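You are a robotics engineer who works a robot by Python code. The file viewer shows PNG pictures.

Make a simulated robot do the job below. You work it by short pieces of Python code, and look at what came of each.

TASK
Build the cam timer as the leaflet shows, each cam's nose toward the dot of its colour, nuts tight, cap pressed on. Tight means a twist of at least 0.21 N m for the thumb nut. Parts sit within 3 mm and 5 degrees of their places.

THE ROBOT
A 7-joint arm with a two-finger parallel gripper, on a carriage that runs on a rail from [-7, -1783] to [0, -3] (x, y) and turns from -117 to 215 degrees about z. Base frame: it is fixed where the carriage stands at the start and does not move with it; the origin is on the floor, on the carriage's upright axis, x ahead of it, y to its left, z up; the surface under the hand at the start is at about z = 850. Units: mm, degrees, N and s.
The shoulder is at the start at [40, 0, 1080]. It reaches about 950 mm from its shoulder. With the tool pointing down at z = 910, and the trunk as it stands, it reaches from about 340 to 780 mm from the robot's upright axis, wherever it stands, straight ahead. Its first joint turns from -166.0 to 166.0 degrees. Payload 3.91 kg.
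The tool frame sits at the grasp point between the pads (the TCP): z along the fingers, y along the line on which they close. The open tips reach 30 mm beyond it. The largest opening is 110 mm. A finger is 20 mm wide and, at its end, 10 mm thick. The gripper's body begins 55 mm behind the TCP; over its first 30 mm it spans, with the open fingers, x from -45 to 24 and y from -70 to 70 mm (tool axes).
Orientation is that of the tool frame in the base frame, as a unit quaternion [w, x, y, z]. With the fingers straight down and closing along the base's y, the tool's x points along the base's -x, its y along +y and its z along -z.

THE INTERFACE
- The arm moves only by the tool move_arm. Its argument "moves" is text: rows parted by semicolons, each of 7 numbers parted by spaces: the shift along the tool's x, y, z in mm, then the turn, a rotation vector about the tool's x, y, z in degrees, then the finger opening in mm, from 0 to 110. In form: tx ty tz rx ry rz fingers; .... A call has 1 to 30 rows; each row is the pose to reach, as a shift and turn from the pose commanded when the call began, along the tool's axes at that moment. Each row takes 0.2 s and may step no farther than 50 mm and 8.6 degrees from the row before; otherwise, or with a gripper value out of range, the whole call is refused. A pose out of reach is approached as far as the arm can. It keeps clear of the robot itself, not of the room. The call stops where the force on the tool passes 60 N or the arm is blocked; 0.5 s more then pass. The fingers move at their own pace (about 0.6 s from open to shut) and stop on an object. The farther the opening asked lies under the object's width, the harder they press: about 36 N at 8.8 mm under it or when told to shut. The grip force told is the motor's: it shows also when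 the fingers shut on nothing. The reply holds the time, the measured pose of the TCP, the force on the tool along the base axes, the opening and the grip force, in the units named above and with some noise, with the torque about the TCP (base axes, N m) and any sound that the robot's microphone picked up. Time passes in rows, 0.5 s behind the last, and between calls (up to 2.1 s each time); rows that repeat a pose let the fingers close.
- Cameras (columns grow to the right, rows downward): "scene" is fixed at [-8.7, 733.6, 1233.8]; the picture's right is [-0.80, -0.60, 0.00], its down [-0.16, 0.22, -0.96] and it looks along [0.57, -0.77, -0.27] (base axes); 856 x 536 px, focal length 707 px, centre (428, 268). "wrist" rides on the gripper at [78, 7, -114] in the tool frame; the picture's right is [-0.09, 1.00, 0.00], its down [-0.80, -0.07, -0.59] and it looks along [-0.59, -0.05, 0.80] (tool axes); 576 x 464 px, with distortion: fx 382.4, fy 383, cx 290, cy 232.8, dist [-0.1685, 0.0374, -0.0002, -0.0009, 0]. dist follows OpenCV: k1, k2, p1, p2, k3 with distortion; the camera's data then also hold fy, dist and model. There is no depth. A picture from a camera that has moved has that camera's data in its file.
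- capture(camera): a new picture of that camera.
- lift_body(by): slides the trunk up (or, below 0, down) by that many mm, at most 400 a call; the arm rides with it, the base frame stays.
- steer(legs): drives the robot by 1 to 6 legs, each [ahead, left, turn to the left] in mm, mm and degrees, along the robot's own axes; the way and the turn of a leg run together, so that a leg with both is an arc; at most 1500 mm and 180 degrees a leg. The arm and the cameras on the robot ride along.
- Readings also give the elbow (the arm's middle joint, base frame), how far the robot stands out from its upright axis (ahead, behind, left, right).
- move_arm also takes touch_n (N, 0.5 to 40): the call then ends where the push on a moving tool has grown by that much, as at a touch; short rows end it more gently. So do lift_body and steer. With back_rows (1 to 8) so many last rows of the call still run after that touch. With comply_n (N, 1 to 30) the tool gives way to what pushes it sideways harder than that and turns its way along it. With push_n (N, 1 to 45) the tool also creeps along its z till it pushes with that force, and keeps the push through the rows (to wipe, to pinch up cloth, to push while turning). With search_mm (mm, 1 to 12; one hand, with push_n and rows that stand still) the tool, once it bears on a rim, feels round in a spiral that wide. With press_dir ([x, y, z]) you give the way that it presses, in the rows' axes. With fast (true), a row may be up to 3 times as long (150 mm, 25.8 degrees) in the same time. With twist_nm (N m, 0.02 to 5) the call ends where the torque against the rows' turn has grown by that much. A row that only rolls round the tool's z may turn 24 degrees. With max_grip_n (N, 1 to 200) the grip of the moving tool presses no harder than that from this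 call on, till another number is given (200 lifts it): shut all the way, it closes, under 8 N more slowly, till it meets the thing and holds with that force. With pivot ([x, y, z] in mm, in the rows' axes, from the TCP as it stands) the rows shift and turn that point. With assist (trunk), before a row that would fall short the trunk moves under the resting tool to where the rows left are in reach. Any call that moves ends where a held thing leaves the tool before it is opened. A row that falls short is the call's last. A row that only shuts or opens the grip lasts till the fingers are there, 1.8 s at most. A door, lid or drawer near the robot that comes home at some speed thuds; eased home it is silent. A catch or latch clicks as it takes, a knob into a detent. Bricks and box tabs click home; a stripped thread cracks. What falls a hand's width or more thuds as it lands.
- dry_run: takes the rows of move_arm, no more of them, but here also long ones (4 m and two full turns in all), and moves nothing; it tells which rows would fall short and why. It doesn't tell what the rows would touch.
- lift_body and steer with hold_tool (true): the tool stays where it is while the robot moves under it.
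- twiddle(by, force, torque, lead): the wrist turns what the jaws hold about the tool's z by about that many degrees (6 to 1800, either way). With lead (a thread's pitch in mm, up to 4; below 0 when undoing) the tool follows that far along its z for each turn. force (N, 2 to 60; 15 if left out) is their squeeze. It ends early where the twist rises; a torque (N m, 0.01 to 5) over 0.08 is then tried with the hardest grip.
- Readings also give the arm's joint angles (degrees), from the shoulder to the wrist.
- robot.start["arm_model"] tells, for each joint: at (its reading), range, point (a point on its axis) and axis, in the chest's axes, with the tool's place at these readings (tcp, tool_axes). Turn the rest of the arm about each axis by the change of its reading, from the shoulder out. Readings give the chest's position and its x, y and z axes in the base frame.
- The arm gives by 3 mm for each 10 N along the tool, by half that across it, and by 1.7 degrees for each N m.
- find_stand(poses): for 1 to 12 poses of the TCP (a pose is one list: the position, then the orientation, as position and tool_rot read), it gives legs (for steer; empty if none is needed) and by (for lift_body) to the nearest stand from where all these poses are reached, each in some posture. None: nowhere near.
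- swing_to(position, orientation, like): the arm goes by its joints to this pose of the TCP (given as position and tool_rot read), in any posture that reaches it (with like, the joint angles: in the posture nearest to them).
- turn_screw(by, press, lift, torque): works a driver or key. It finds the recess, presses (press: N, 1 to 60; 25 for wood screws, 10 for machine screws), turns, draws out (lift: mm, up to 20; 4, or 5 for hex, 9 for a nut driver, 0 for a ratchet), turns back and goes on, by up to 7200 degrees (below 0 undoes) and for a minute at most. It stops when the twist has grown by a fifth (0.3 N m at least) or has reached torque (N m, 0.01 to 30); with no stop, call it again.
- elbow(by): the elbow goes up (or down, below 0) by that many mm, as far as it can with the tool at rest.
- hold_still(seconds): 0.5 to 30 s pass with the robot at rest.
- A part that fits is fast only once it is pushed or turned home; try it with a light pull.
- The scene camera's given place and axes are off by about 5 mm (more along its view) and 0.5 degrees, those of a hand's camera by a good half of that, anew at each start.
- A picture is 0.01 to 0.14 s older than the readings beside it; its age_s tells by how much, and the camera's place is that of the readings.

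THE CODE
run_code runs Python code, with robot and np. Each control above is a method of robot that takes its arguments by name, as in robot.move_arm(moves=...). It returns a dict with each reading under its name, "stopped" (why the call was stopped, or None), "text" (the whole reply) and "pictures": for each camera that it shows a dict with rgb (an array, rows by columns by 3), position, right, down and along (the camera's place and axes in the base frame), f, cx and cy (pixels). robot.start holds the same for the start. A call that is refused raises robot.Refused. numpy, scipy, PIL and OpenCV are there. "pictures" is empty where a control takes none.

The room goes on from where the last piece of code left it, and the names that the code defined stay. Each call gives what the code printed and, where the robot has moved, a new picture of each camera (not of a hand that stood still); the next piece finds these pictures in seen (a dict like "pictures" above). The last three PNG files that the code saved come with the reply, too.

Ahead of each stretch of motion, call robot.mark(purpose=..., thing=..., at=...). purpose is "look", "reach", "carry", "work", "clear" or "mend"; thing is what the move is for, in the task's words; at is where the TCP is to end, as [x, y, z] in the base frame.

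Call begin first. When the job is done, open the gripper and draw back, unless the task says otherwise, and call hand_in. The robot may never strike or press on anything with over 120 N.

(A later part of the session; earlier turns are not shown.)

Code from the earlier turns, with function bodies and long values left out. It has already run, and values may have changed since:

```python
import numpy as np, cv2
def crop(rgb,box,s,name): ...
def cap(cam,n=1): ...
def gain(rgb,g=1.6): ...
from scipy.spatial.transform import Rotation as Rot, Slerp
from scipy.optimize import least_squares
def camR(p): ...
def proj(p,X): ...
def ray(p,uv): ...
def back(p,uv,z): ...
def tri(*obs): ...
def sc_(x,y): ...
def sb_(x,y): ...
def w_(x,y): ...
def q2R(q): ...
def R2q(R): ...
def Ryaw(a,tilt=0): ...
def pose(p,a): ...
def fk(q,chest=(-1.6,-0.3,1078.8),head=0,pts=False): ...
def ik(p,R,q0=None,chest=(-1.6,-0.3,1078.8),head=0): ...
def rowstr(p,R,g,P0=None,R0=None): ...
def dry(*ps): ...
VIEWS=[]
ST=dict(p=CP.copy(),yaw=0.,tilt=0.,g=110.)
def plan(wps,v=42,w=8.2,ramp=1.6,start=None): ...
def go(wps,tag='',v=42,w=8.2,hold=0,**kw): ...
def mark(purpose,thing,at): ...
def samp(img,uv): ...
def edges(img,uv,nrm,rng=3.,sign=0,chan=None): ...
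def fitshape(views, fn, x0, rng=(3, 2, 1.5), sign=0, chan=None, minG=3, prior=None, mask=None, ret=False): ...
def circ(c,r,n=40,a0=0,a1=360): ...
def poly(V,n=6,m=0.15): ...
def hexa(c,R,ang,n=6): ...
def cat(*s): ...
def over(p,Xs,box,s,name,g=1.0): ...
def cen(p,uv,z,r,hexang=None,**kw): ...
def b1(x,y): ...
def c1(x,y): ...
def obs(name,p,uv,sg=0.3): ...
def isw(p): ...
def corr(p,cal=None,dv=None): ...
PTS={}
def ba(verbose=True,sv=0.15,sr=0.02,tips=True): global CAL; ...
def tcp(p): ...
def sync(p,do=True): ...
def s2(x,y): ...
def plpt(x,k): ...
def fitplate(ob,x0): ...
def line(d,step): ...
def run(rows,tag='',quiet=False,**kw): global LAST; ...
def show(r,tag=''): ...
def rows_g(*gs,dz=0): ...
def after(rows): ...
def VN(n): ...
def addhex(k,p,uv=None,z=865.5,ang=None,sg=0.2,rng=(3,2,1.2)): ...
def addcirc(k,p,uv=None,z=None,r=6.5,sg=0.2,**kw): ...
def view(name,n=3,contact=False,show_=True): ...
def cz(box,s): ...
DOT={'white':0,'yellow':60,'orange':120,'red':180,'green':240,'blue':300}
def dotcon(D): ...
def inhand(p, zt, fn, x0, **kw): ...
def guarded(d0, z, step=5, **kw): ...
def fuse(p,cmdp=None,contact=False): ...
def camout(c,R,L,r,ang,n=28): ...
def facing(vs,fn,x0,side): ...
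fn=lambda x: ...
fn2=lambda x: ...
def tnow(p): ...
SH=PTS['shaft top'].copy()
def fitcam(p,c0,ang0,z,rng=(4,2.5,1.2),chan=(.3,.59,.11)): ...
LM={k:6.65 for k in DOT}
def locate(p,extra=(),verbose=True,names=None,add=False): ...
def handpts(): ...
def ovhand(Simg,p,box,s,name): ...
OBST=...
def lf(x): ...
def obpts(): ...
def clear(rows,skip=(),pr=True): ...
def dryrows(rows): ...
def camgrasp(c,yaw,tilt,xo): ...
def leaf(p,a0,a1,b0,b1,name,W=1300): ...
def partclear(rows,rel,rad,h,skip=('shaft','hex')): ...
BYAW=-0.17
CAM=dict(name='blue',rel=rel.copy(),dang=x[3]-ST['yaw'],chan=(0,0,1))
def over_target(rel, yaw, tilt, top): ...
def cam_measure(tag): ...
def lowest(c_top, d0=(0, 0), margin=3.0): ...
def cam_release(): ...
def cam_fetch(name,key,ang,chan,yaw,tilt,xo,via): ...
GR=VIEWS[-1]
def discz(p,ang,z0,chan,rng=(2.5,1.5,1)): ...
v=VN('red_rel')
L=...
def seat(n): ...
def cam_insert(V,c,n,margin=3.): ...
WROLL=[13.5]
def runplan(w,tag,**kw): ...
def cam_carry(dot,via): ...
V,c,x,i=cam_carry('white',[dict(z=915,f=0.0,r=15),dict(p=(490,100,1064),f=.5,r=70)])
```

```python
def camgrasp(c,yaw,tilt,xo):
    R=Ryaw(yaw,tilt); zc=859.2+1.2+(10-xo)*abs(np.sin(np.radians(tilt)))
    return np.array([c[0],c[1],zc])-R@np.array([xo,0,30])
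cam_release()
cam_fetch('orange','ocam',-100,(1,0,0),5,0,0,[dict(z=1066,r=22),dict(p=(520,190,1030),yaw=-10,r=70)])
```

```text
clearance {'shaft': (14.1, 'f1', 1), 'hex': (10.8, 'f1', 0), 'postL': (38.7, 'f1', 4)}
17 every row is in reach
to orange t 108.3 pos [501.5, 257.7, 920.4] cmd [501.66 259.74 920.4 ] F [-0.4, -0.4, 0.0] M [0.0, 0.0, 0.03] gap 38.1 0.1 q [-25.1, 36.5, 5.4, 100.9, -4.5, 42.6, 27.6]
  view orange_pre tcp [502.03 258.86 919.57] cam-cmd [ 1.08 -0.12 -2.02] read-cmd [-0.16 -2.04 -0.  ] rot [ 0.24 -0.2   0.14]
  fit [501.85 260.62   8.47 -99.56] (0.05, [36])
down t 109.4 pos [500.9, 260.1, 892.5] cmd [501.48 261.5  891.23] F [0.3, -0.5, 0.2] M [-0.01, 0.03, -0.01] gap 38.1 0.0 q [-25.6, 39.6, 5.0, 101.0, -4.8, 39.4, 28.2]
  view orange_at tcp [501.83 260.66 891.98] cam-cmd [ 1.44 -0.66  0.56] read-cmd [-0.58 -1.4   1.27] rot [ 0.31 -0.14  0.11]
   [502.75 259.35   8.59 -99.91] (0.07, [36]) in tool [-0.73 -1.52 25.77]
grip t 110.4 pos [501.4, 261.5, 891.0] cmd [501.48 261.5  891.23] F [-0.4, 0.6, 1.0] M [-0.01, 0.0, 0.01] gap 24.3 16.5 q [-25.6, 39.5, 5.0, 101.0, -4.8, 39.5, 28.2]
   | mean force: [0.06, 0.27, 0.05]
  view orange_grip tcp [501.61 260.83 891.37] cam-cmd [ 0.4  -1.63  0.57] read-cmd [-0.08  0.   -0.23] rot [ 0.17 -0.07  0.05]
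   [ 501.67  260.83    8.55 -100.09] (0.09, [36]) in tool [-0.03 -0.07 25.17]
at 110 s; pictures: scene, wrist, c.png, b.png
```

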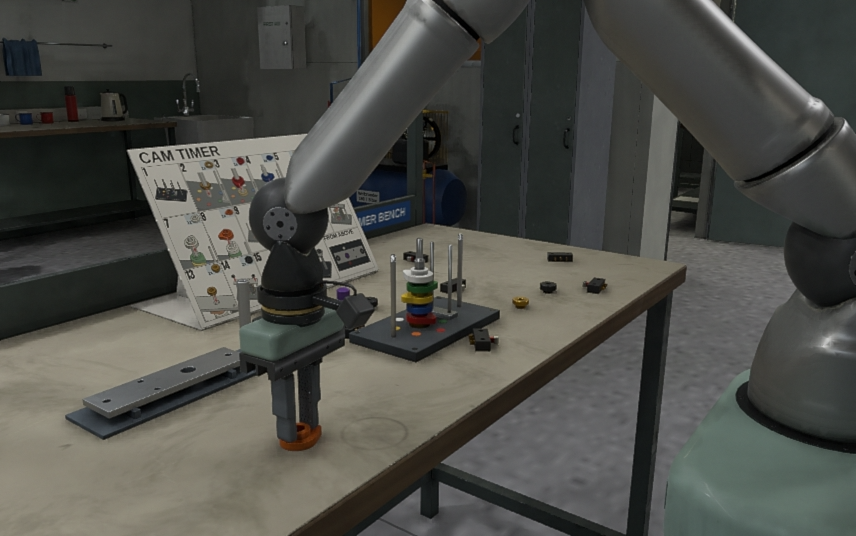

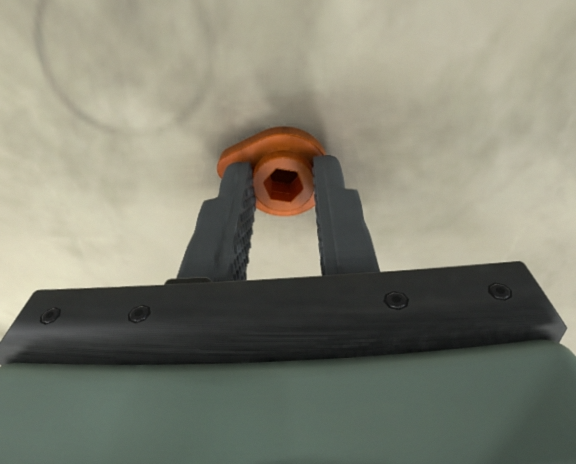

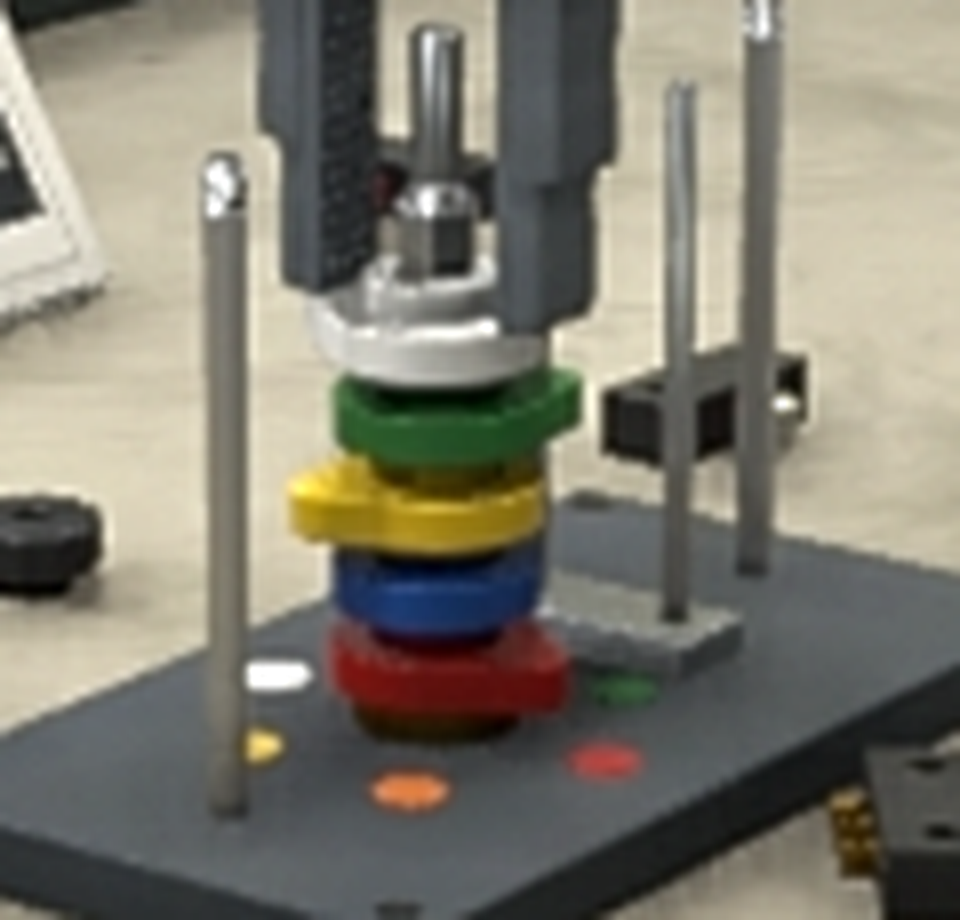

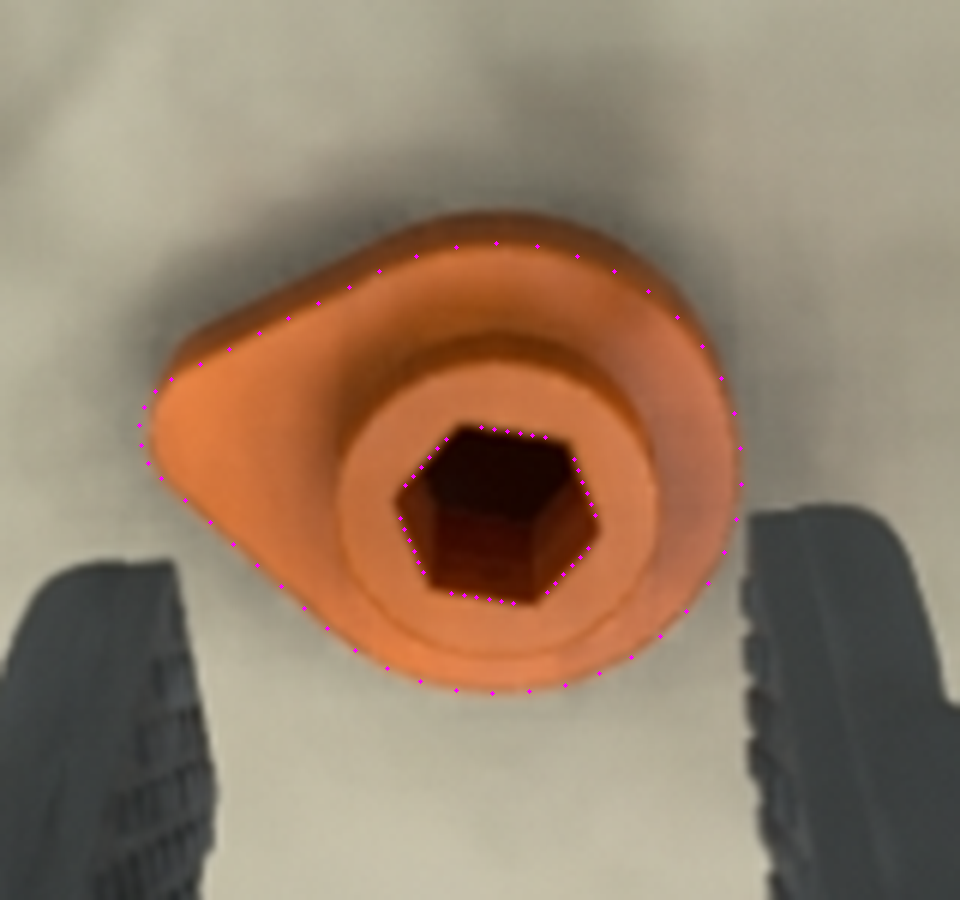

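```python
V,c,x,i=cam_carry('orange',[dict(z=918,f=0.0,r=15),dict(p=(530,160,1064),f=.45,r=80)])
if np.linalg.norm(x[:2]-c[:2])<.7 and abs((x[3]-DOT['orange']-BYAW+180)%360-180)<1.6: print(cam_insert(V,c,6))
```

```text
place yaw -135.07752980650105 [ 589.83  -75.5  1045.67]
  clearance {'shaft': (16.6, 'f2', 18)}
  part clearance {'shaft': 5.1, 'hex': 35.5, 'postL': 31.5, 'rodn': 33.0, 'rodf': 32.8}
20 every row is in reach
carry t 114.8 pos [589.4, -76.5, 1045.5] cmd [ 589.83  -75.5  1045.67] F [-0.1, -0.3, -0.5] M [-0.01, -0.04, 0.0] gap 24.3 16.3 q [-12.5, 32.5, -29.3, 89.1, 17.4, 62.9, 114.2]
  located orange_over ['white', 'yellow', 'orange', 'blue', 'scrA', 'scrD'] dv [ 0.25 -0.13  0.25 -0.05 -0.03 -0.02] rms 0.43 tcp [ 589.37  -76.53 1045.7 ] err [-0.46 -1.04  0.04]
  pred [ 589.26  -76.47 1020.54] fit [ 589.38  -76.42    8.5  -239.56] (0.05, [36]) to shaft (pred) [0.49 1.01] (fit) [0.37 0.96]
thread t 116.9 pos [591.0, -74.6, 1013.8] cmd [ 590.32  -74.49 1014.13] F [1.2, -0.4, -0.9] M [0.04, -0.01, -0.01] gap 24.3 17.0 q [-12.2, 34.6, -28.5, 91.1, 18.6, 59.1, 113.4]
  located orange_pin ['white', 'yellow', 'orange', 'blue', 'scrA', 'scrD'] dv [-0.24 -0.    0.43 -0.02  0.03  0.02] rms 0.27 tcp [ 590.08  -74.55 1014.43] err [-0.24 -0.06  0.3 ]
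  pred [590.03 -74.46 989.26] fit [ 590.    -74.5     8.52 -239.99] (0.07, [28]) to shaft (pred) [-0.27 -1.  ] (fit) [-0.24 -0.97]
slide t 118.5 pos [590.7, -75.0, 996.2] cmd [590.05 -75.49 994.87] F [0.2, 0.6, 2.1] M [-0.03, 0.01, -0.01] gap 24.3 16.0 q [-11.8, 36.0, -27.9, 92.1, 19.4, 56.7, 112.7]
  located orange_low ['white', 'yellow', 'orange', 'blue', 'scrD'] dv [ 0.01 -0.35 -0.21 -0.06 -0.01 -0.09] rms 0.38 tcp [590.15 -75.85 995.48] err [ 0.1  -0.36  0.61]
  top of cam [590.09 -75.76 970.31] above seat 0.6142232638411542
True
at 119 s; pictures: scene, wrist, a.png
```

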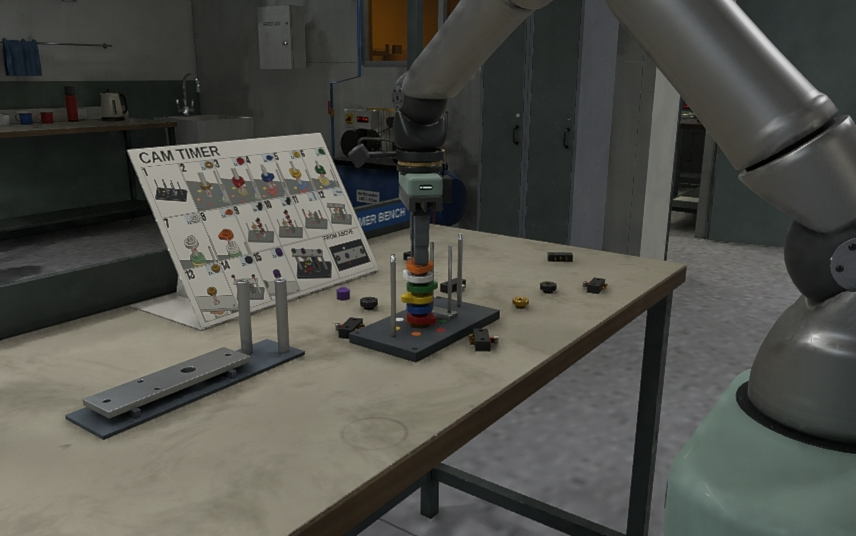

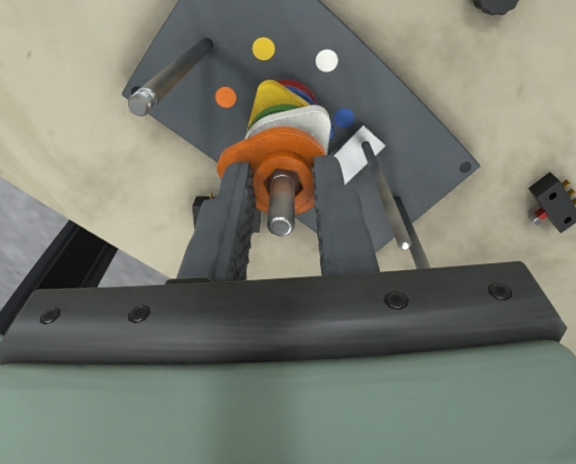

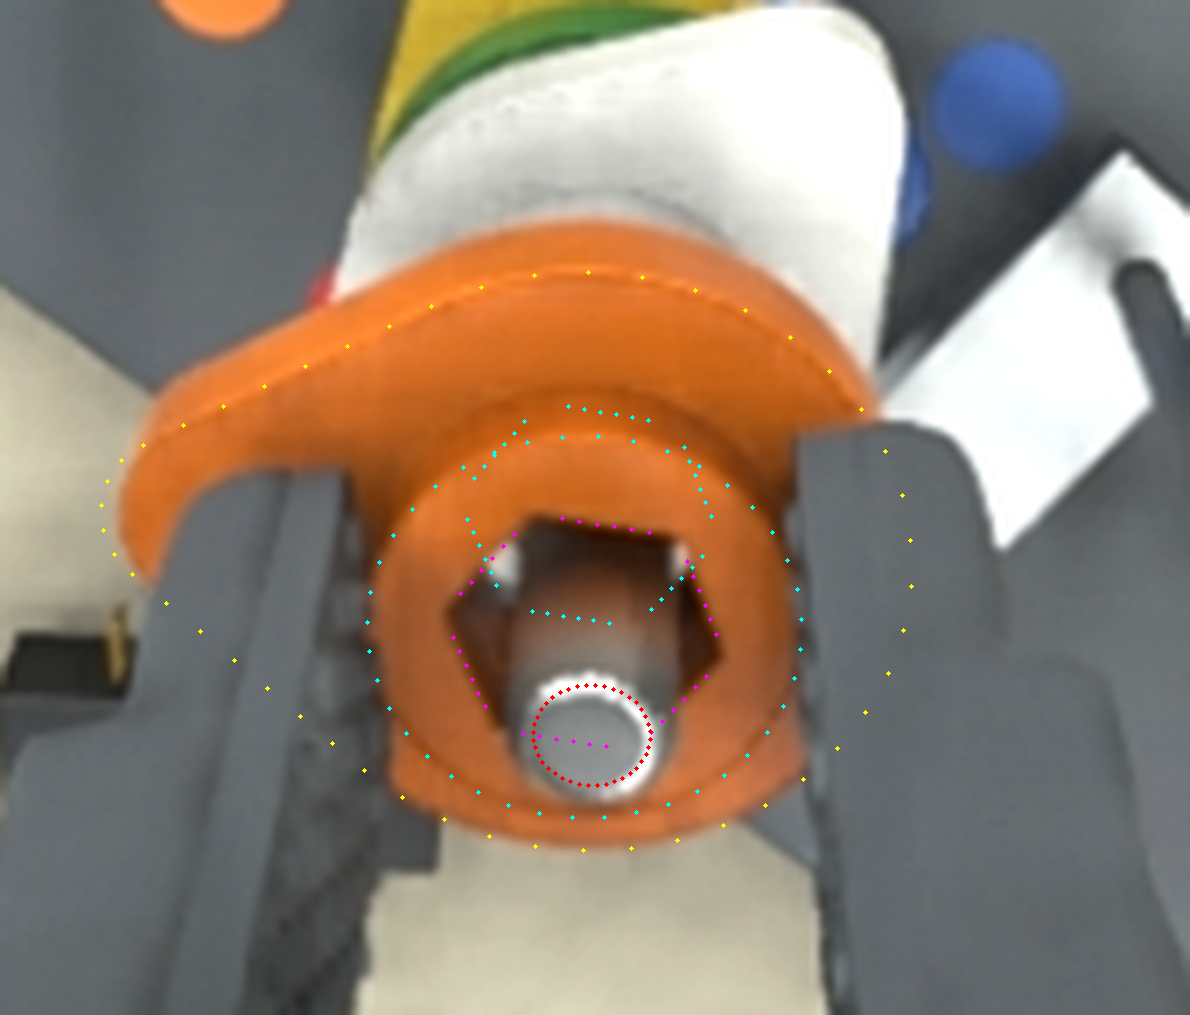

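```python
cam_release()
import time
t0=time.time()
use=[n for n in('red_pin','red_low','blue_over','blue_pin','blue_low','yellow_over','yellow_pin','yellow_low','green_low','white_over','white_pin','white_low','orange_over','orange_pin','orange_low')]
LM.update({'swE1':3.35,'swE2':3.35,'sw h':3.35,'sw h2':3.35})
for n in use: locate(VN(n),verbose=False,add=True)
ba(['shaft top','postL top','postR top','rodnear top','rodfar top','swE1','swE2','sw h','sw h2','scrA','scrB','scrC','scrD'],sv=0.45,sr=0.07)
SH=PTS['shaft top'].copy(); print(time.time()-t0)
def fitrod(views,c0,r0,z0,z1,pr=True):
    x=np.array([c0[0],c0[1],r0])
    for rg in(2.5,1.5,1.2):
        E=[]
        def sil(x,p):
            d=x[:2]-p['position'][:2]; D=np.linalg.norm(d); d=d/D; nn=np.array([-d[1],d[0]]); zs=np.linspace(z0,z1,12); s=x[2]/D; o=[]
            for sg in(1,-1): o.append(np.c_[np.tile(x[:2]+x[2]*(sg*nn*np.sqrt(max(1-s*s,0))-d*s),(12,1)),zs])
            return np.vstack(o)
        for p in views:
            X=sil(x,p); uv=proj(p,X); t=proj(p,X+(0,0,.1))-uv; n=np.c_[t[:,1],-t[:,0]]; n/=np.linalg.norm(n,axis=1,keepdims=True)
            e,g=edges(p['rgb'],uv,n,rg); ok=(g>4)&(uv[:,1]<262)&(uv[:,1]>4)&(uv[:,0]>4)&(uv[:,0]<572); ok=np.tile(ok[:12]&ok[12:],2); E.append((e,n,ok))
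        s=least_squares(lambda x:np.concatenate([((proj(p,sil(x,p))-e)*n).sum(1)[ok] for p,(e,n,ok) in zip(views,E)]),x,loss='cauchy',f_scale=.3); x=s.x
    if pr: print(x,'med',np.median(np.abs(s.fun)).round(2),[(p['name'],int(ok.sum()),round(float(np.median(((proj(p,sil(x,p))-e)*n).sum(1)[ok])),2)) for p,(e,n,ok) in zip(views,E) if ok.sum()])
    return x
cv=lambda *ns:[corr(VN(n)) for n in ns]
RN=fitrod(cv('base2','red_over','red_pin','red_low','blue_over','blue_pin','yellow_over','yellow_pin','yellow_low'),PTS['rodnear top'],2.8,945,977)
RF=fitrod(cv('base2','red_over','red_pin','blue_over','blue_pin','yellow_over','yellow_pin','yellow_low','orange_over','orange_pin','orange_low'),PTS['rodfar top'],2.8,945,977)
PLt=fitrod(cv('red_over','red_pin','red_low','blue_over','blue_pin','green_pin','green_low','orange_over','orange_pin','orange_low'),PTS['postL top'],4,940,975)
PRt=fitrod(cv('red_over','red_pin','red_low','blue_over','yellow_over','base2','white_over'),PTS['postR top'],4,930,975)
v=corr(VN('yellow_low')); over(v,[(circ((q[0],q[1],981.7),1.5,16)[0],(255,0,0)) for q in(RN,RF)]+[(circ((q[0],q[1],979.5),q[2],16)[0],(0,255,0)) for q in(RN,RF)],(165,0,385,120),6.5,'a.png',1.2)
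crop(VN('yellow_low')['rgb'],(405,25,525,155),8,'b.png')
```

```text
cal [ 2.72  1.04  0.05 -0.17  0.01  0.19  2.04 -1.42 -1.98 -0.03 -0.69  0.15 -0.39  0.97 -0.21] 
sd  [0.17 0.4  0.49 0.05 0.05 0.05 1.56 1.73 1.11 0.11 0.11 0.1  0.16 0.18 0.6 ]
scene 37 rms/sig 0.49 [-0.02 -0.01  0.02 -0.    0.   -0.01] []
start 42 rms/sig 0.52 [-0.   -0.11  0.11 -0.08  0.01  0.01] []
base2 14 rms/sig 0.47 [ 0.09 -0.34 -0.29 -0.04 -0.09  0.09] []
base3 8 rms/sig 0.31 [ 0.32  0.13 -0.25 -0.01  0.03  0.01] []
red_over 17 rms/sig 0.32 [-0.02 -0.41 -0.06 -0.04 -0.02 -0.05] []
red_pin 9 rms/sig 0.51 [ 0.08  0.38 -0.08 -0.03 -0.    0.04] []
red_low 7 rms/sig 0.25 [-0.11  0.28  0.43 -0.01  0.01  0.  ] []
blue_low 7 rms/sig 0.37 [-0.39  0.21  0.23  0.04  0.05 -0.03] []
yellow_over 11 rms/sig 0.46 [ 0.34  0.54 -0.47  0.04 -0.04 -0.03] []
yellow_pin 8 rms/sig 0.19 [-0.45 -0.29 -0.43 -0.05  0.06 -0.03] []
yellow_low 7 rms/sig 0.14 [-0.12 -0.15  0.35  0.    0.01  0.01] []
green_low 8 rms/sig 0.33 [ 0.02  0.49  0.6   0.05 -0.05 -0.  ] []
white_over 7 rms/sig 0.20 [-0.1  -0.17  0.08 -0.02  0.01 -0.01] []
white_pin 7 rms/sig 0.21 [-0.07  0.01  0.03  0.    0.01  0.03] []
white_low 7 rms/sig 0.19 [ 0.19 -0.46  0.11 -0.04 -0.02  0.04] []
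base1 13 rms/sig 0.52 [-0.63  0.3  -0.18  0.13  0.06 -0.  ] []
blue_over 6 rms/sig 0.22 [-0.16  0.21  0.13  0.02  0.01  0.05] []
blue_pin 6 rms/sig 0.31 [ 0.08  0.07 -0.02  0.01 -0.01  0.02] []
orange_over 7 rms/sig 0.24 [ 0.29 -0.09  0.13 -0.03 -0.02 -0.  ] []
orange_pin 6 rms/sig 0.22 [-0.18  0.02  0.15  0.01  0.03  0.03] []
orange_low 5 rms/sig 0.30 [ 0.05 -0.33 -0.43 -0.02 -0.01 -0.05] []
yellow_pre 1 rms/sig 0.16 [ 0.36 -0.14  0.16 -0.01 -0.03 -0.  ] []
plate_pre 8 rms/sig 0.19 [ 0.37 -0.15 -0.29 -0.   -0.04 -0.  ] []
plate_at 1 rms/sig 0.08 [ 0.1   0.21 -0.18  0.02 -0.01 -0.01] []
washer_pre 3 rms/sig 0.18 [-0.48  0.14 -0.03  0.02  0.01 -0.02] []
orange_pre 1 rms/sig 0.20 [-0.07 -0.67 -0.03 -0.04  0.01 -0.02] []
blue_pre 2 rms/sig 0.14 [ 0.17 -0.27  0.23  0.   -0.01  0.01] []
white_pre 1 rms/sig 0.11 [-0.26  0.06 -0.07  0.    0.02  0.01] []
plate_rack 1 rms/sig 0.08 [ 0.21 -0.07  0.15 -0.01 -0.02  0.  ] []
plate_set 1 rms/sig 0.11 [ 0.2  -0.25  0.23 -0.02 -0.02 -0.  ] []
green_pre 1 rms/sig 0.25 [-0.35  0.74 -0.2   0.03  0.03  0.03] []
washer_at 1 rms/sig 0.07 [ 0.18  0.15 -0.1   0.01 -0.01  0.01] []
red_pre 1 rms/sig 0.05 [ 0.11  0.09 -0.05  0.01 -0.01  0.  ] []
   postL top [590.25 -13.66 987.93] [0.17 0.18 0.66]
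   shaft top [589.89 -75.63 999.45] [0.14 0.14 0.63]
   rodfar top [ 606.38 -130.65  981.58] [0.25 0.28 0.69]
   rodnear top [ 572.66 -130.7   981.58] [0.22 0.28 0.69]
   postR top [ 589.22 -182.23  987.93] [0.42 0.49 0.67]
   sw h [482.08 -82.97 865.47] [0.21 0.18 0.63]
   sw h2 [ 502.33 -110.31  865.51] [0.19 0.19 0.62]
   scrA [537.14   5.64 865.88] [0.16 0.18 0.63]
   scrB [643.32   5.19 865.86] [0.24 0.18 0.69]
   scrC [ 536.28 -201.32  866.  ] [0.23 0.38 0.76]
   swE1 [671.21  -3.09 865.41] [0.21 0.18 0.64]
   swE2 [684.08 -34.61 865.36] [0.21 0.17 0.65]
   scrD [ 642.37 -202.04  865.76] [0.25 0.29 0.67]
45.92582392692566
[ 572.58 -130.62    3.01] med 0.13 [('base2', 18, -0.22), ('red_over', 12, -0.14), ('red_low', 8, 0.41), ('blue_over', 16, -0.02), ('blue_pin', 20, -0.03), ('yellow_over', 18, -0.04), ('yellow_pin', 22, 0.13), ('yellow_low', 24, -0.08)]
[ 606.67 -130.8     2.98] med 0.16 [('base2', 12, 0.22), ('red_over', 16, -0.15), ('red_pin', 18, 0.51), ('blue_over', 24, 0.1), ('blue_pin', 24, -0.15), ('yellow_pin', 2, 0.38), ('yellow_low', 16, -0.08), ('orange_over', 20, -0.15), ('orange_pin', 12, 0.13), ('orange_low', 14, -0.13)]
[590.37 -13.54   3.93] med 0.14 [('red_over', 22, -0.08), ('red_pin', 24, 0.05), ('red_low', 24, 0.14), ('blue_over', 24, -0.1), ('blue_pin', 22, -0.18), ('green_pin', 6, -0.72), ('green_low', 24, 0.02), ('orange_over', 12, 0.15), ('orange_pin', 16, -0.01), ('orange_low', 22, -0.02)]
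[ 589.3  -183.76    3.88] med 0.21 [('red_over', 24, -0.28), ('red_pin', 22, 0.27), ('red_low', 10, -0.03), ('blue_over', 4, 0.06), ('base2', 4, -0.01), ('white_over', 8, 0.1)]
at 119 s; pictures: scene, wrist, c.png, a.png, b.png
```

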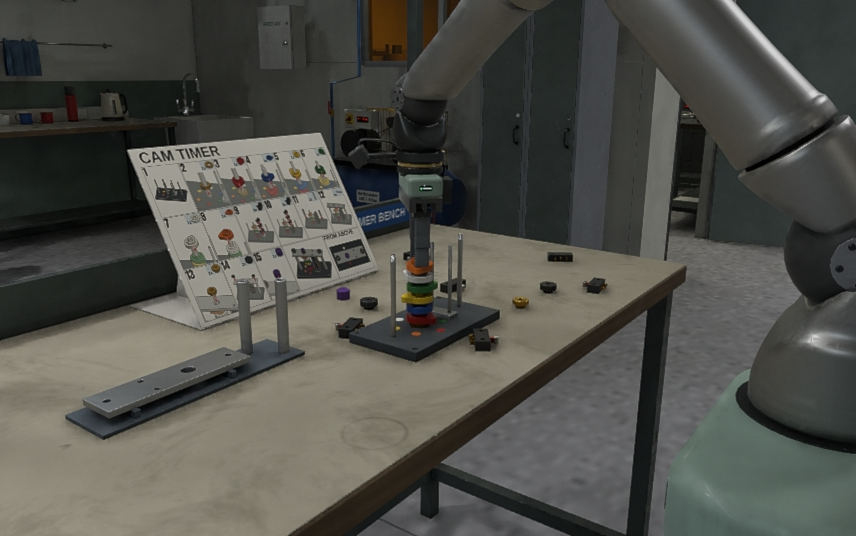

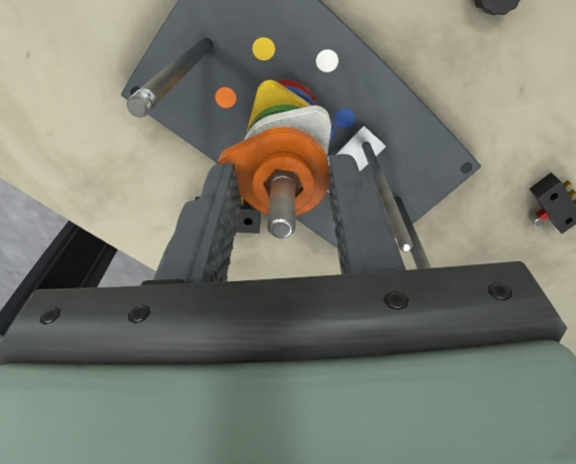

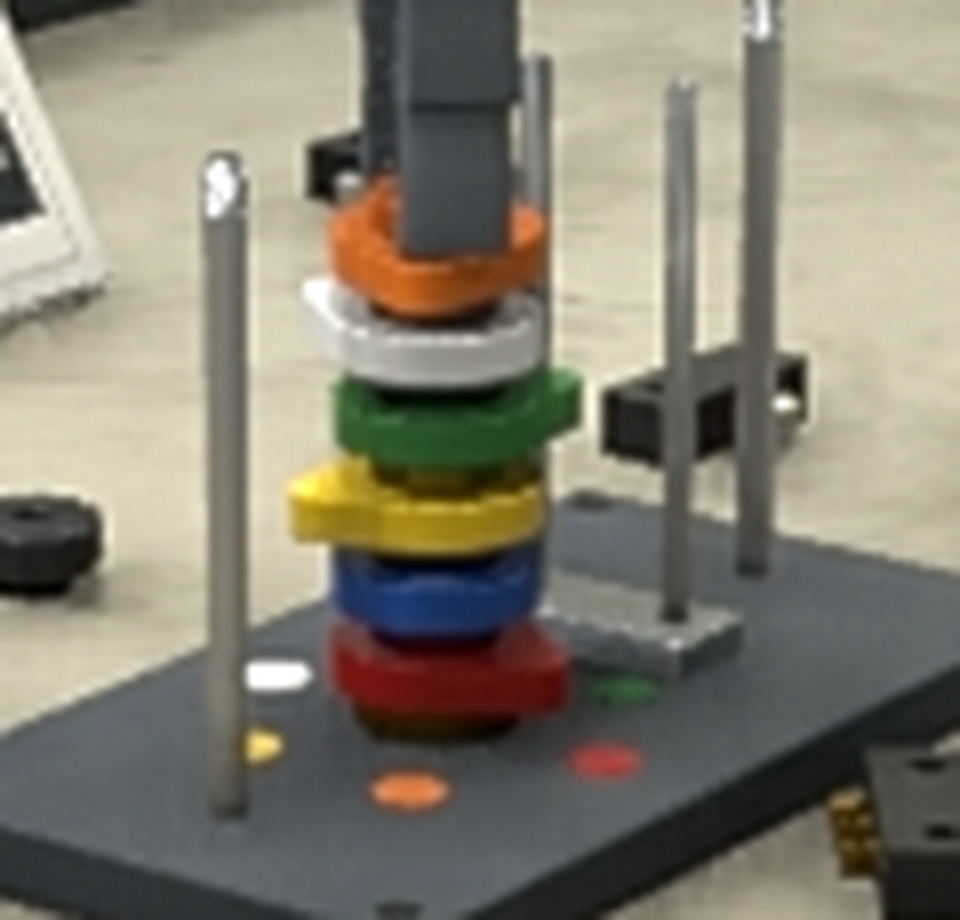

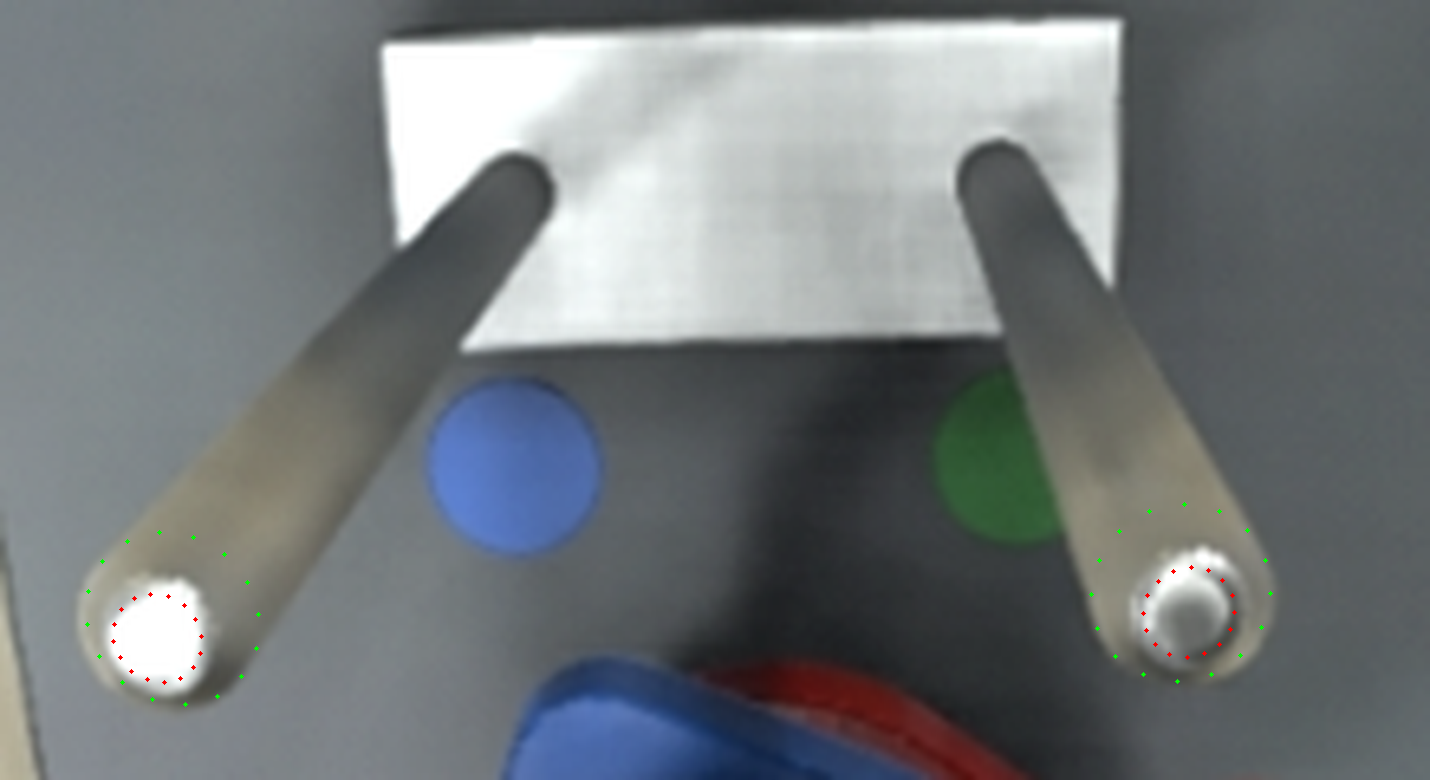

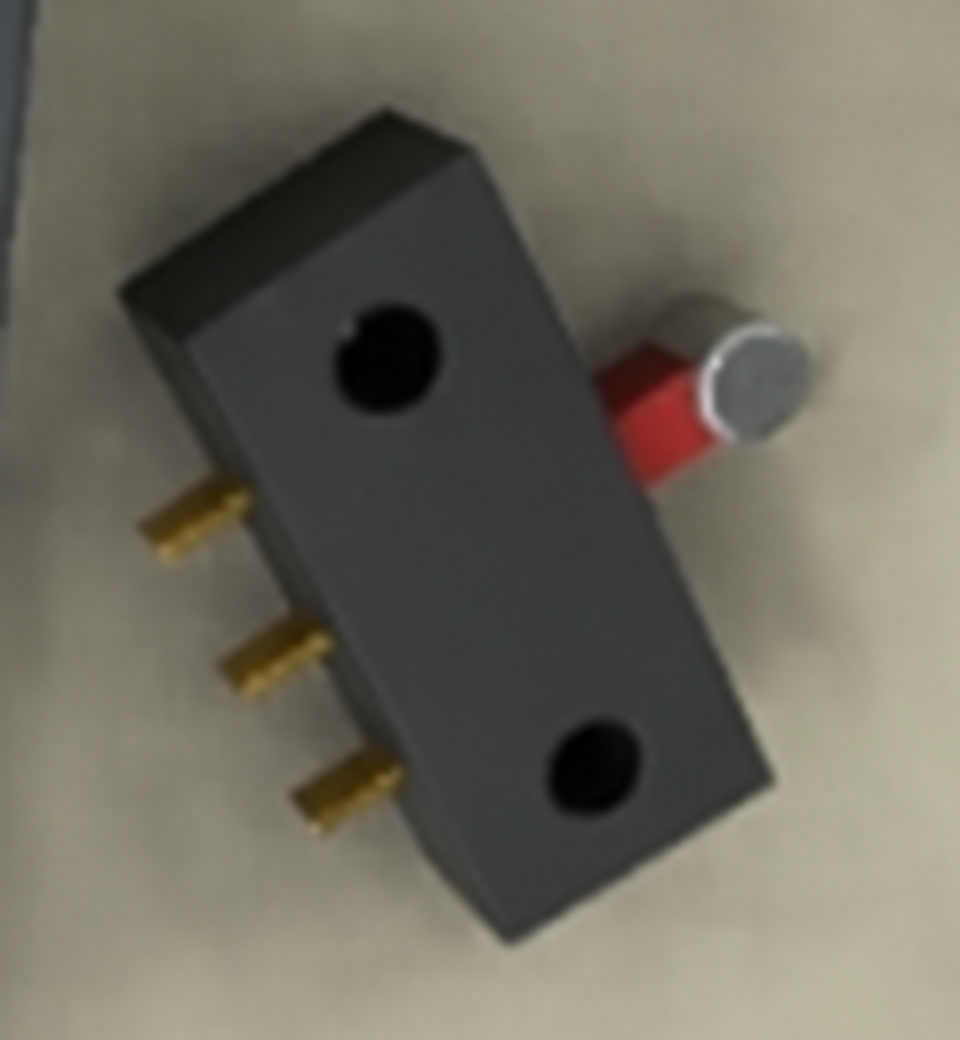

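```python
BYAW=-0.3
RC=(RN[:2]+RF[:2])/2; RTOP=981.6
OBST.update(stack=(np.r_[SH[:2],970],29.5),shaft=(SH,4.9),rodn=(np.r_[RN[:2],RTOP],3),rodf=(np.r_[RF[:2],RTOP],3),postL=(np.r_[PLt[:2],988],4),postR=(np.r_[PRt[:2],988],4))
def swshape(c,ang,L=52,W=22,rh=3.4,sp=17.03,holes=True,rect=True):
    # ang: bearing of the roller
    u=np.array([np.cos(np.radians(ang)),np.sin(np.radians(ang)),0]); w=np.array([-u[1],u[0],0]); c=np.array(c,float); o=[]
    if holes: o+=[circ(c+s*sp*w,rh,28) for s in(1,-1)]
    if rect: o.append(poly([c+u*W/2-w*L/2,c+u*W/2+w*L/2,c-u*W/2+w*L/2,c-u*W/2-w*L/2],10,.08))
    return cat(*o)
c=(PTS['sw h']+PTS['sw h2'])/2
vs=cv('yellow_low','yellow_pin','white_low','base3')
x,i=fitshape(vs,lambda x:swshape(x[:3],*x[3:]),[*c,-143.5,52,22,3.4,17],rng=(2,1.2)); print(x,i)
SWD=x[4:].copy(); SWZ=x[2]
def fitsw(p,c0,ang0,z=None,rng=(4,2.5,1.2)):
    z=SWZ if z is None else z
    x,i=fitshape([corr(p)],lambda x:swshape((x[0],x[1],z),x[2],*SWD,rect=False),[c0[0],c0[1],ang0],rng=rng,sign=1,minG=1.5); return x,i
def ovsw(p,x,z,name,extra=[]):
    pc=corr(p); u=proj(pc,(x[0],x[1],z))[0].astype(int)
    over(pc,[(swshape((x[0],x[1],z),x[2],*SWD)[0],(255,0,255))]+extra,(u[0]-100,u[1]-75,u[0]+100,u[1]+75),6.5,name,1.4)
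def swgrasp(c,ang,yaw,tilt=0,off=0,depth=8.5):
    R=Ryaw(yaw,tilt); u=np.array([np.cos(np.radians(ang)),np.sin(np.radians(ang)),0])
    return np.array([c[0],c[1],SWZ-depth])+u*off-R@np.array([0,0,30])
cE=(PTS['swE1']+PTS['swE2'])/2; aE=np.degrees(np.arctan2(*(PTS['swE2']-PTS['swE1'])[1::-1]))+90; print(cE,aE,PTS['c3'])
g=swgrasp(cE,aE,aE-180,off=3.5)
rows=plan([dict(z=1062,r=24),dict(p=g+(0,0,150),yaw=aE-180,g=60,r=45),dict(p=g+(0,0,30))]); b=clear(rows,skip=('stack',)); d=dryrows(rows); print(d)
clear(np.array([np.r_[g,aE-180,0,60]]))
mark('reach','switch 1',g)
r=run(rows,'to switch'); V=view('s1_pre'); locate(V,names=list(DOT)+['scrA','scrB','scrC','scrD'])
x,i=fitsw(V,cE,aE); print(x,i); ovsw(V,x,SWZ,'a.png')
```

```text
[ 492.17  -96.63  865.4  -143.57   51.83   21.86    3.45   17.  ] (0.1, [92, 94, 96, 96])
[677.64 -18.85 865.38] 22.20573214123631 [651.56  13.49 864.72]
  clearance {'shaft': (14.1, 'f2', 0), 'hex': (13.0, 'f2', 0), 'postL': (33.0, 'f2', 0), 'rodn': (38.3, 'f1', 0), 'rodf': (24.9, 'f1', 0)}
every row is in reach
  clearance {'postL': (33.3, 'body', 0), 'stack': (31.7, 'body', 0)}
to switch t 121.5 pos [679.7, -17.5, 916.9] cmd [680.88 -17.53 916.9 ] F [0.5, 0.2, -0.2] M [-0.03, -0.01, 0.05] gap 60.1 0.0 q [-14.5, 54.4, -28.8, 72.5, 27.0, 59.8, 140.0]
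  view s1_pre tcp [679.93 -17.65 916.95] cam-cmd [-1.16 -0.33  0.12] read-cmd [-1.18  0.03 -0.  ] rot [0.07 0.11 0.24]
  located s1_pre ['white', 'scrB'] dv [-0.01  0.1  -0.04  0.01 -0.   -0.  ] rms 0.03 tcp [679.92 -17.55 916.91] err [-0.96 -0.02  0.01]
[677.61 -18.88  22.13] (0.09, [56])
at 122 s; pictures: scene, wrist, a.png
```

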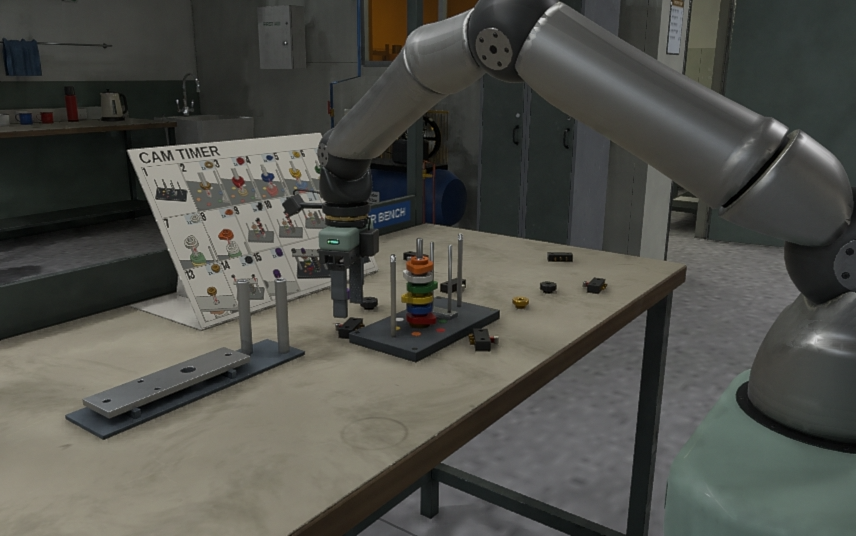

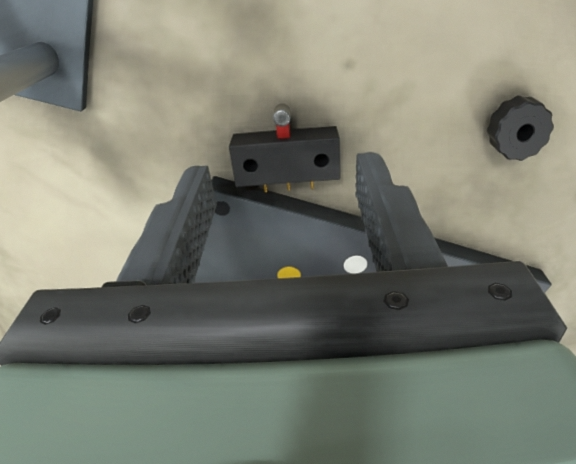

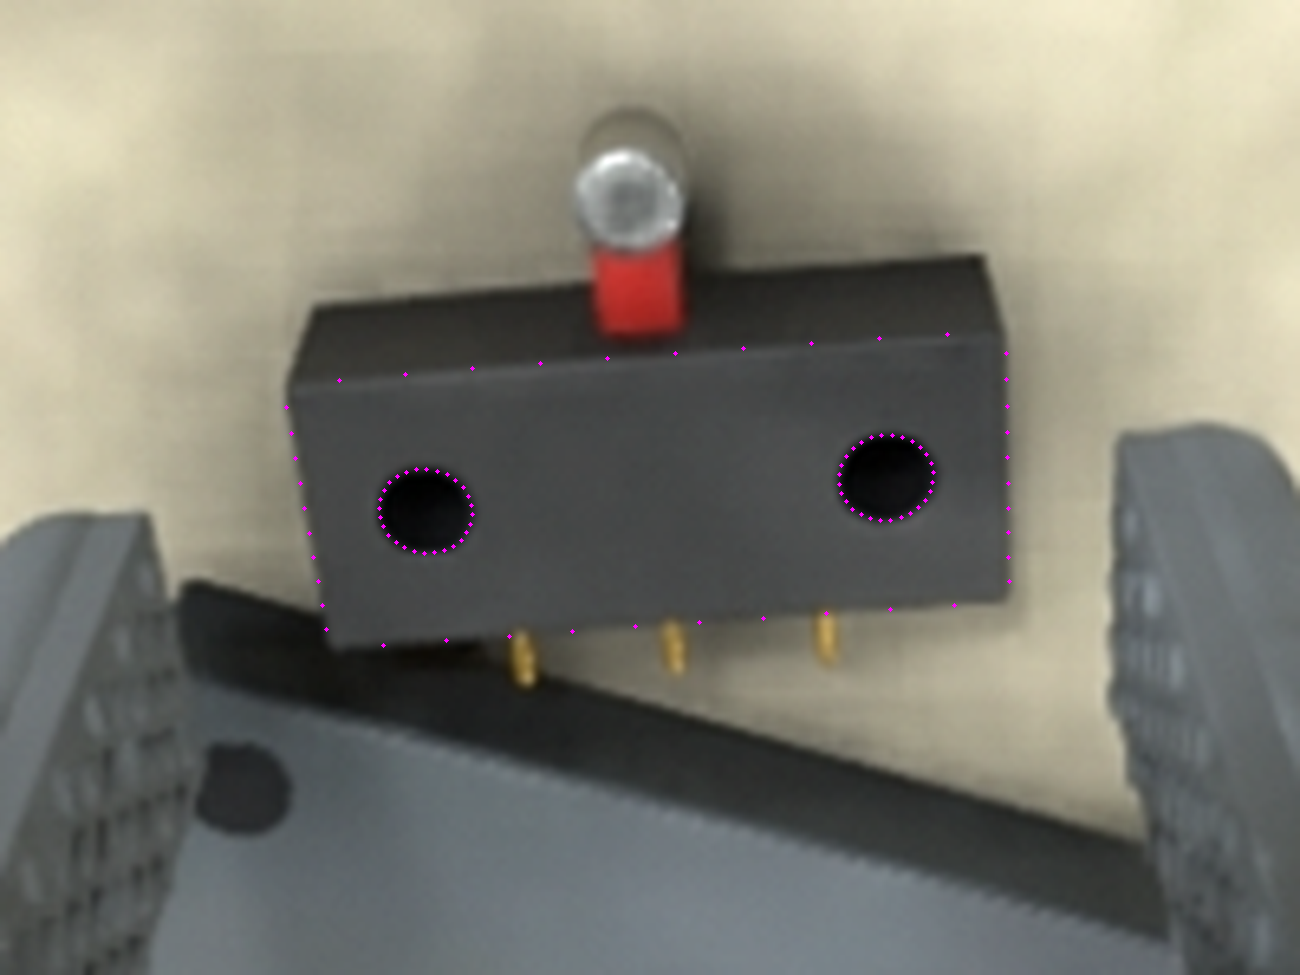

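```python
for k in('swE1','swE2'): LM.pop(k)
SW={}
def sw_grip(name,V,x,off=0,depth=8.5,yaw=None):
    tl=ST['tilt']; yaw=ST['yaw']+((x[2]-ST['yaw']+90)%180-90) if yaw is None else yaw
    tgt=ST['p']+swgrasp(x,x[2],yaw,tl,off,depth)-tnow(V)
    r=go([dict(p=tgt+(0,0,16),yaw=yaw,r=8),dict(p=tgt)],'down',v=15)
    V=view(name+'_at'); x,i=fitsw(V,x,x[2]); rel=V['R'].T@(np.r_[x[:2],SWZ]-V['tcp']); print('  ',x,i,'in tool',rel)
    assert abs(r['force'][2])<4 and abs(rel[1])<3 and i[0]<.25
    r=go([dict(g=43)],'grip',max_grip_n=20)
    V=view(name+'_grip'); x,i=fitsw(V,x,x[2]); rel=V['R'].T@(np.r_[x[:2],SWZ]-V['tcp']); print('  ',x,i,'in tool',rel)
    y,i=fitshape([corr(V)],lambda y:swshape(y[:3],y[3],*SWD,rect=False),[x[0],x[1],SWZ,x[2]],rng=(1.5,1),sign=1,minG=1.5); print('   free z',y,i)
    e=np.degrees(Rot.from_matrix(V['R']@Ryaw(ST['yaw'],tl).T).as_rotvec())
    SW.update(name=name,rel=rel,dang=x[2]-ST['yaw']-e[2])
def Rnow(V): return Rot.from_rotvec(np.radians(V['dv'][3:])).as_matrix()@V['R'] if 'dv' in V else V['R']
def sw_measure(tag,extra=()):
    V=view(SW['name']+tag,show_=False); locate(V,extra); t=tnow(V); Rv=Rnow(V)
    e=np.degrees(Rot.from_matrix(Rv@Ryaw(ST['yaw'],ST['tilt']).T).as_rotvec())
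    c=t+Rv@SW['rel']; a=ST['yaw']+e[2]+SW['dang']; x,i=fitsw(V,c,a,c[2],rng=(2.5,1.2))
    print('  pred',c,round(a,2),'fit',x,i,'to rods (pred)',RC-c[:2],'(fit)',RC-x[:2],'turn',round((90+BYAW-x[2]+180)%360-180,2),'lean',e[:2])
    ovsw(V,x,c[2],'a.png',[(circ((q[0],q[1],RTOP),1.3,12)[0],(255,0,0)) for q in(RN,RF)]+[(np.array([[q[0]+s*3,q[1],z] for z in np.arange(930,978,3) for s in(1,-1)]),(0,255,0)) for q in(RN,RF)])
    return V,c,x,i
def sw_carry(via,n):
    tl=ST['tilt']; yawp=(90+BYAW-SW['dang']+180)%360-180
    T=over_target(SW['rel'],yawp,tl,(RC[0],RC[1],RTOP+15.5+4)); y0=ST['yaw']; print('place yaw',yawp,T)
    w=[dict(v,yaw=y0+(yawp-y0)*v['f']) for v in via]+[dict(p=T+(0,0,38),yaw=yawp,r=14),dict(p=T)]
    rows=plan(w); b=clear(rows); partclear(rows[:-3],SW['rel'],28.5,16,()); d=dryrows(rows); print(len(rows),d)
    assert d.startswith('every') and min(v[0] for v in b.values())>5
    mark('carry','switch %d onto the rods'%n,(T[0],T[1],max(930,T[2]-RTOP-19.5+873.5+16*n)))
    r=run(rows,'carry'); return sw_measure('_over')
sw_grip('s1',V,x,off=3.5)
V,c,x,i=sw_carry([dict(z=915,f=0,r=15),dict(p=(672,-45,1062),f=.55,r=50)],1)
```

```text
down t 122.6 pos [681.9, -18.4, 886.2] cmd [681.81 -17.54 886.9 ] F [0.2, 0.3, 0.2] M [0.03, 0.01, 0.02] gap 60.1 0.0 q [-14.0, 57.2, -27.9, 72.3, 28.0, 57.2, 139.5]
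  view s1_at tcp [681.52 -17.77 886.3 ] cam-cmd [-0.82  0.31 -0.76] read-cmd [ 0.09 -0.86 -0.7 ] rot [0.18 0.08 0.32]
   [676.66 -19.32  22.05] (0.14, [56]) in tool [-5.08 -0.35 20.9 ]
grip t 123.4 pos [682.0, -18.4, 886.3] cmd [681.81 -17.54 886.9 ] F [0.5, 0.9, 0.0] M [0.03, -0.01, 0.01] gap 51.4 17.1 q [-14.0, 57.2, -27.9, 72.3, 28.1, 57.2, 139.9]
   | mean force: [0.17, -0.4, -0.12]
  view s1_grip tcp [681.84 -17.8  886.67] cam-cmd [-0.12  0.22  0.03] read-cmd [ 0.19 -0.86 -0.6 ] rot [ 0.23  0.09 -0.15]
   [676.94 -19.69  22.11] (0.15, [56]) in tool [-5.26  0.01 21.26]
   free z [677.84 -19.49 866.87  22.28] (0.15, [56])
place yaw -90.43330476306515 [ 589.65 -125.45 1022.36]
  clearance {'shaft': (31.5, 'f2', 8), 'postL': (26.9, 'body', 1), 'rodn': (10.9, 'f2', 10), 'rodf': (10.9, 'f1', 10), 'stack': (27.3, 'f2', 10)}
  part clearance {'shaft': 24.7, 'stack': 31.7}
12 every row is in reach
carry t 126.2 pos [589.7, -125.3, 1023.4] cmd [ 589.65 -125.45 1022.36] F [-0.1, -0.2, -0.4] M [-0.04, 0.02, -0.05] gap 51.4 17.1 q [-0.4, 33.7, -19.2, 88.4, 12.0, 60.1, 68.8]
  located s1_over ['white', 'red', 'blue', 'sw h', 'sw h2'] dv [ 0.16 -0.4   0.3  -0.04 -0.01 -0.01] rms 0.28 tcp [ 589.56 -126.23 1023.29] err [-0.1  -0.78  0.93]
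  pred [ 589.49 -131.52 1002.04] 89.66 fit [ 589.43 -131.7    89.77] (0.27, [56]) to rods (pred) [0.13 0.81] (fit) [0.19 0.99] turn -0.07 lean [-0.09  0.09]
at 126 s; pictures: scene, wrist, a.png
```

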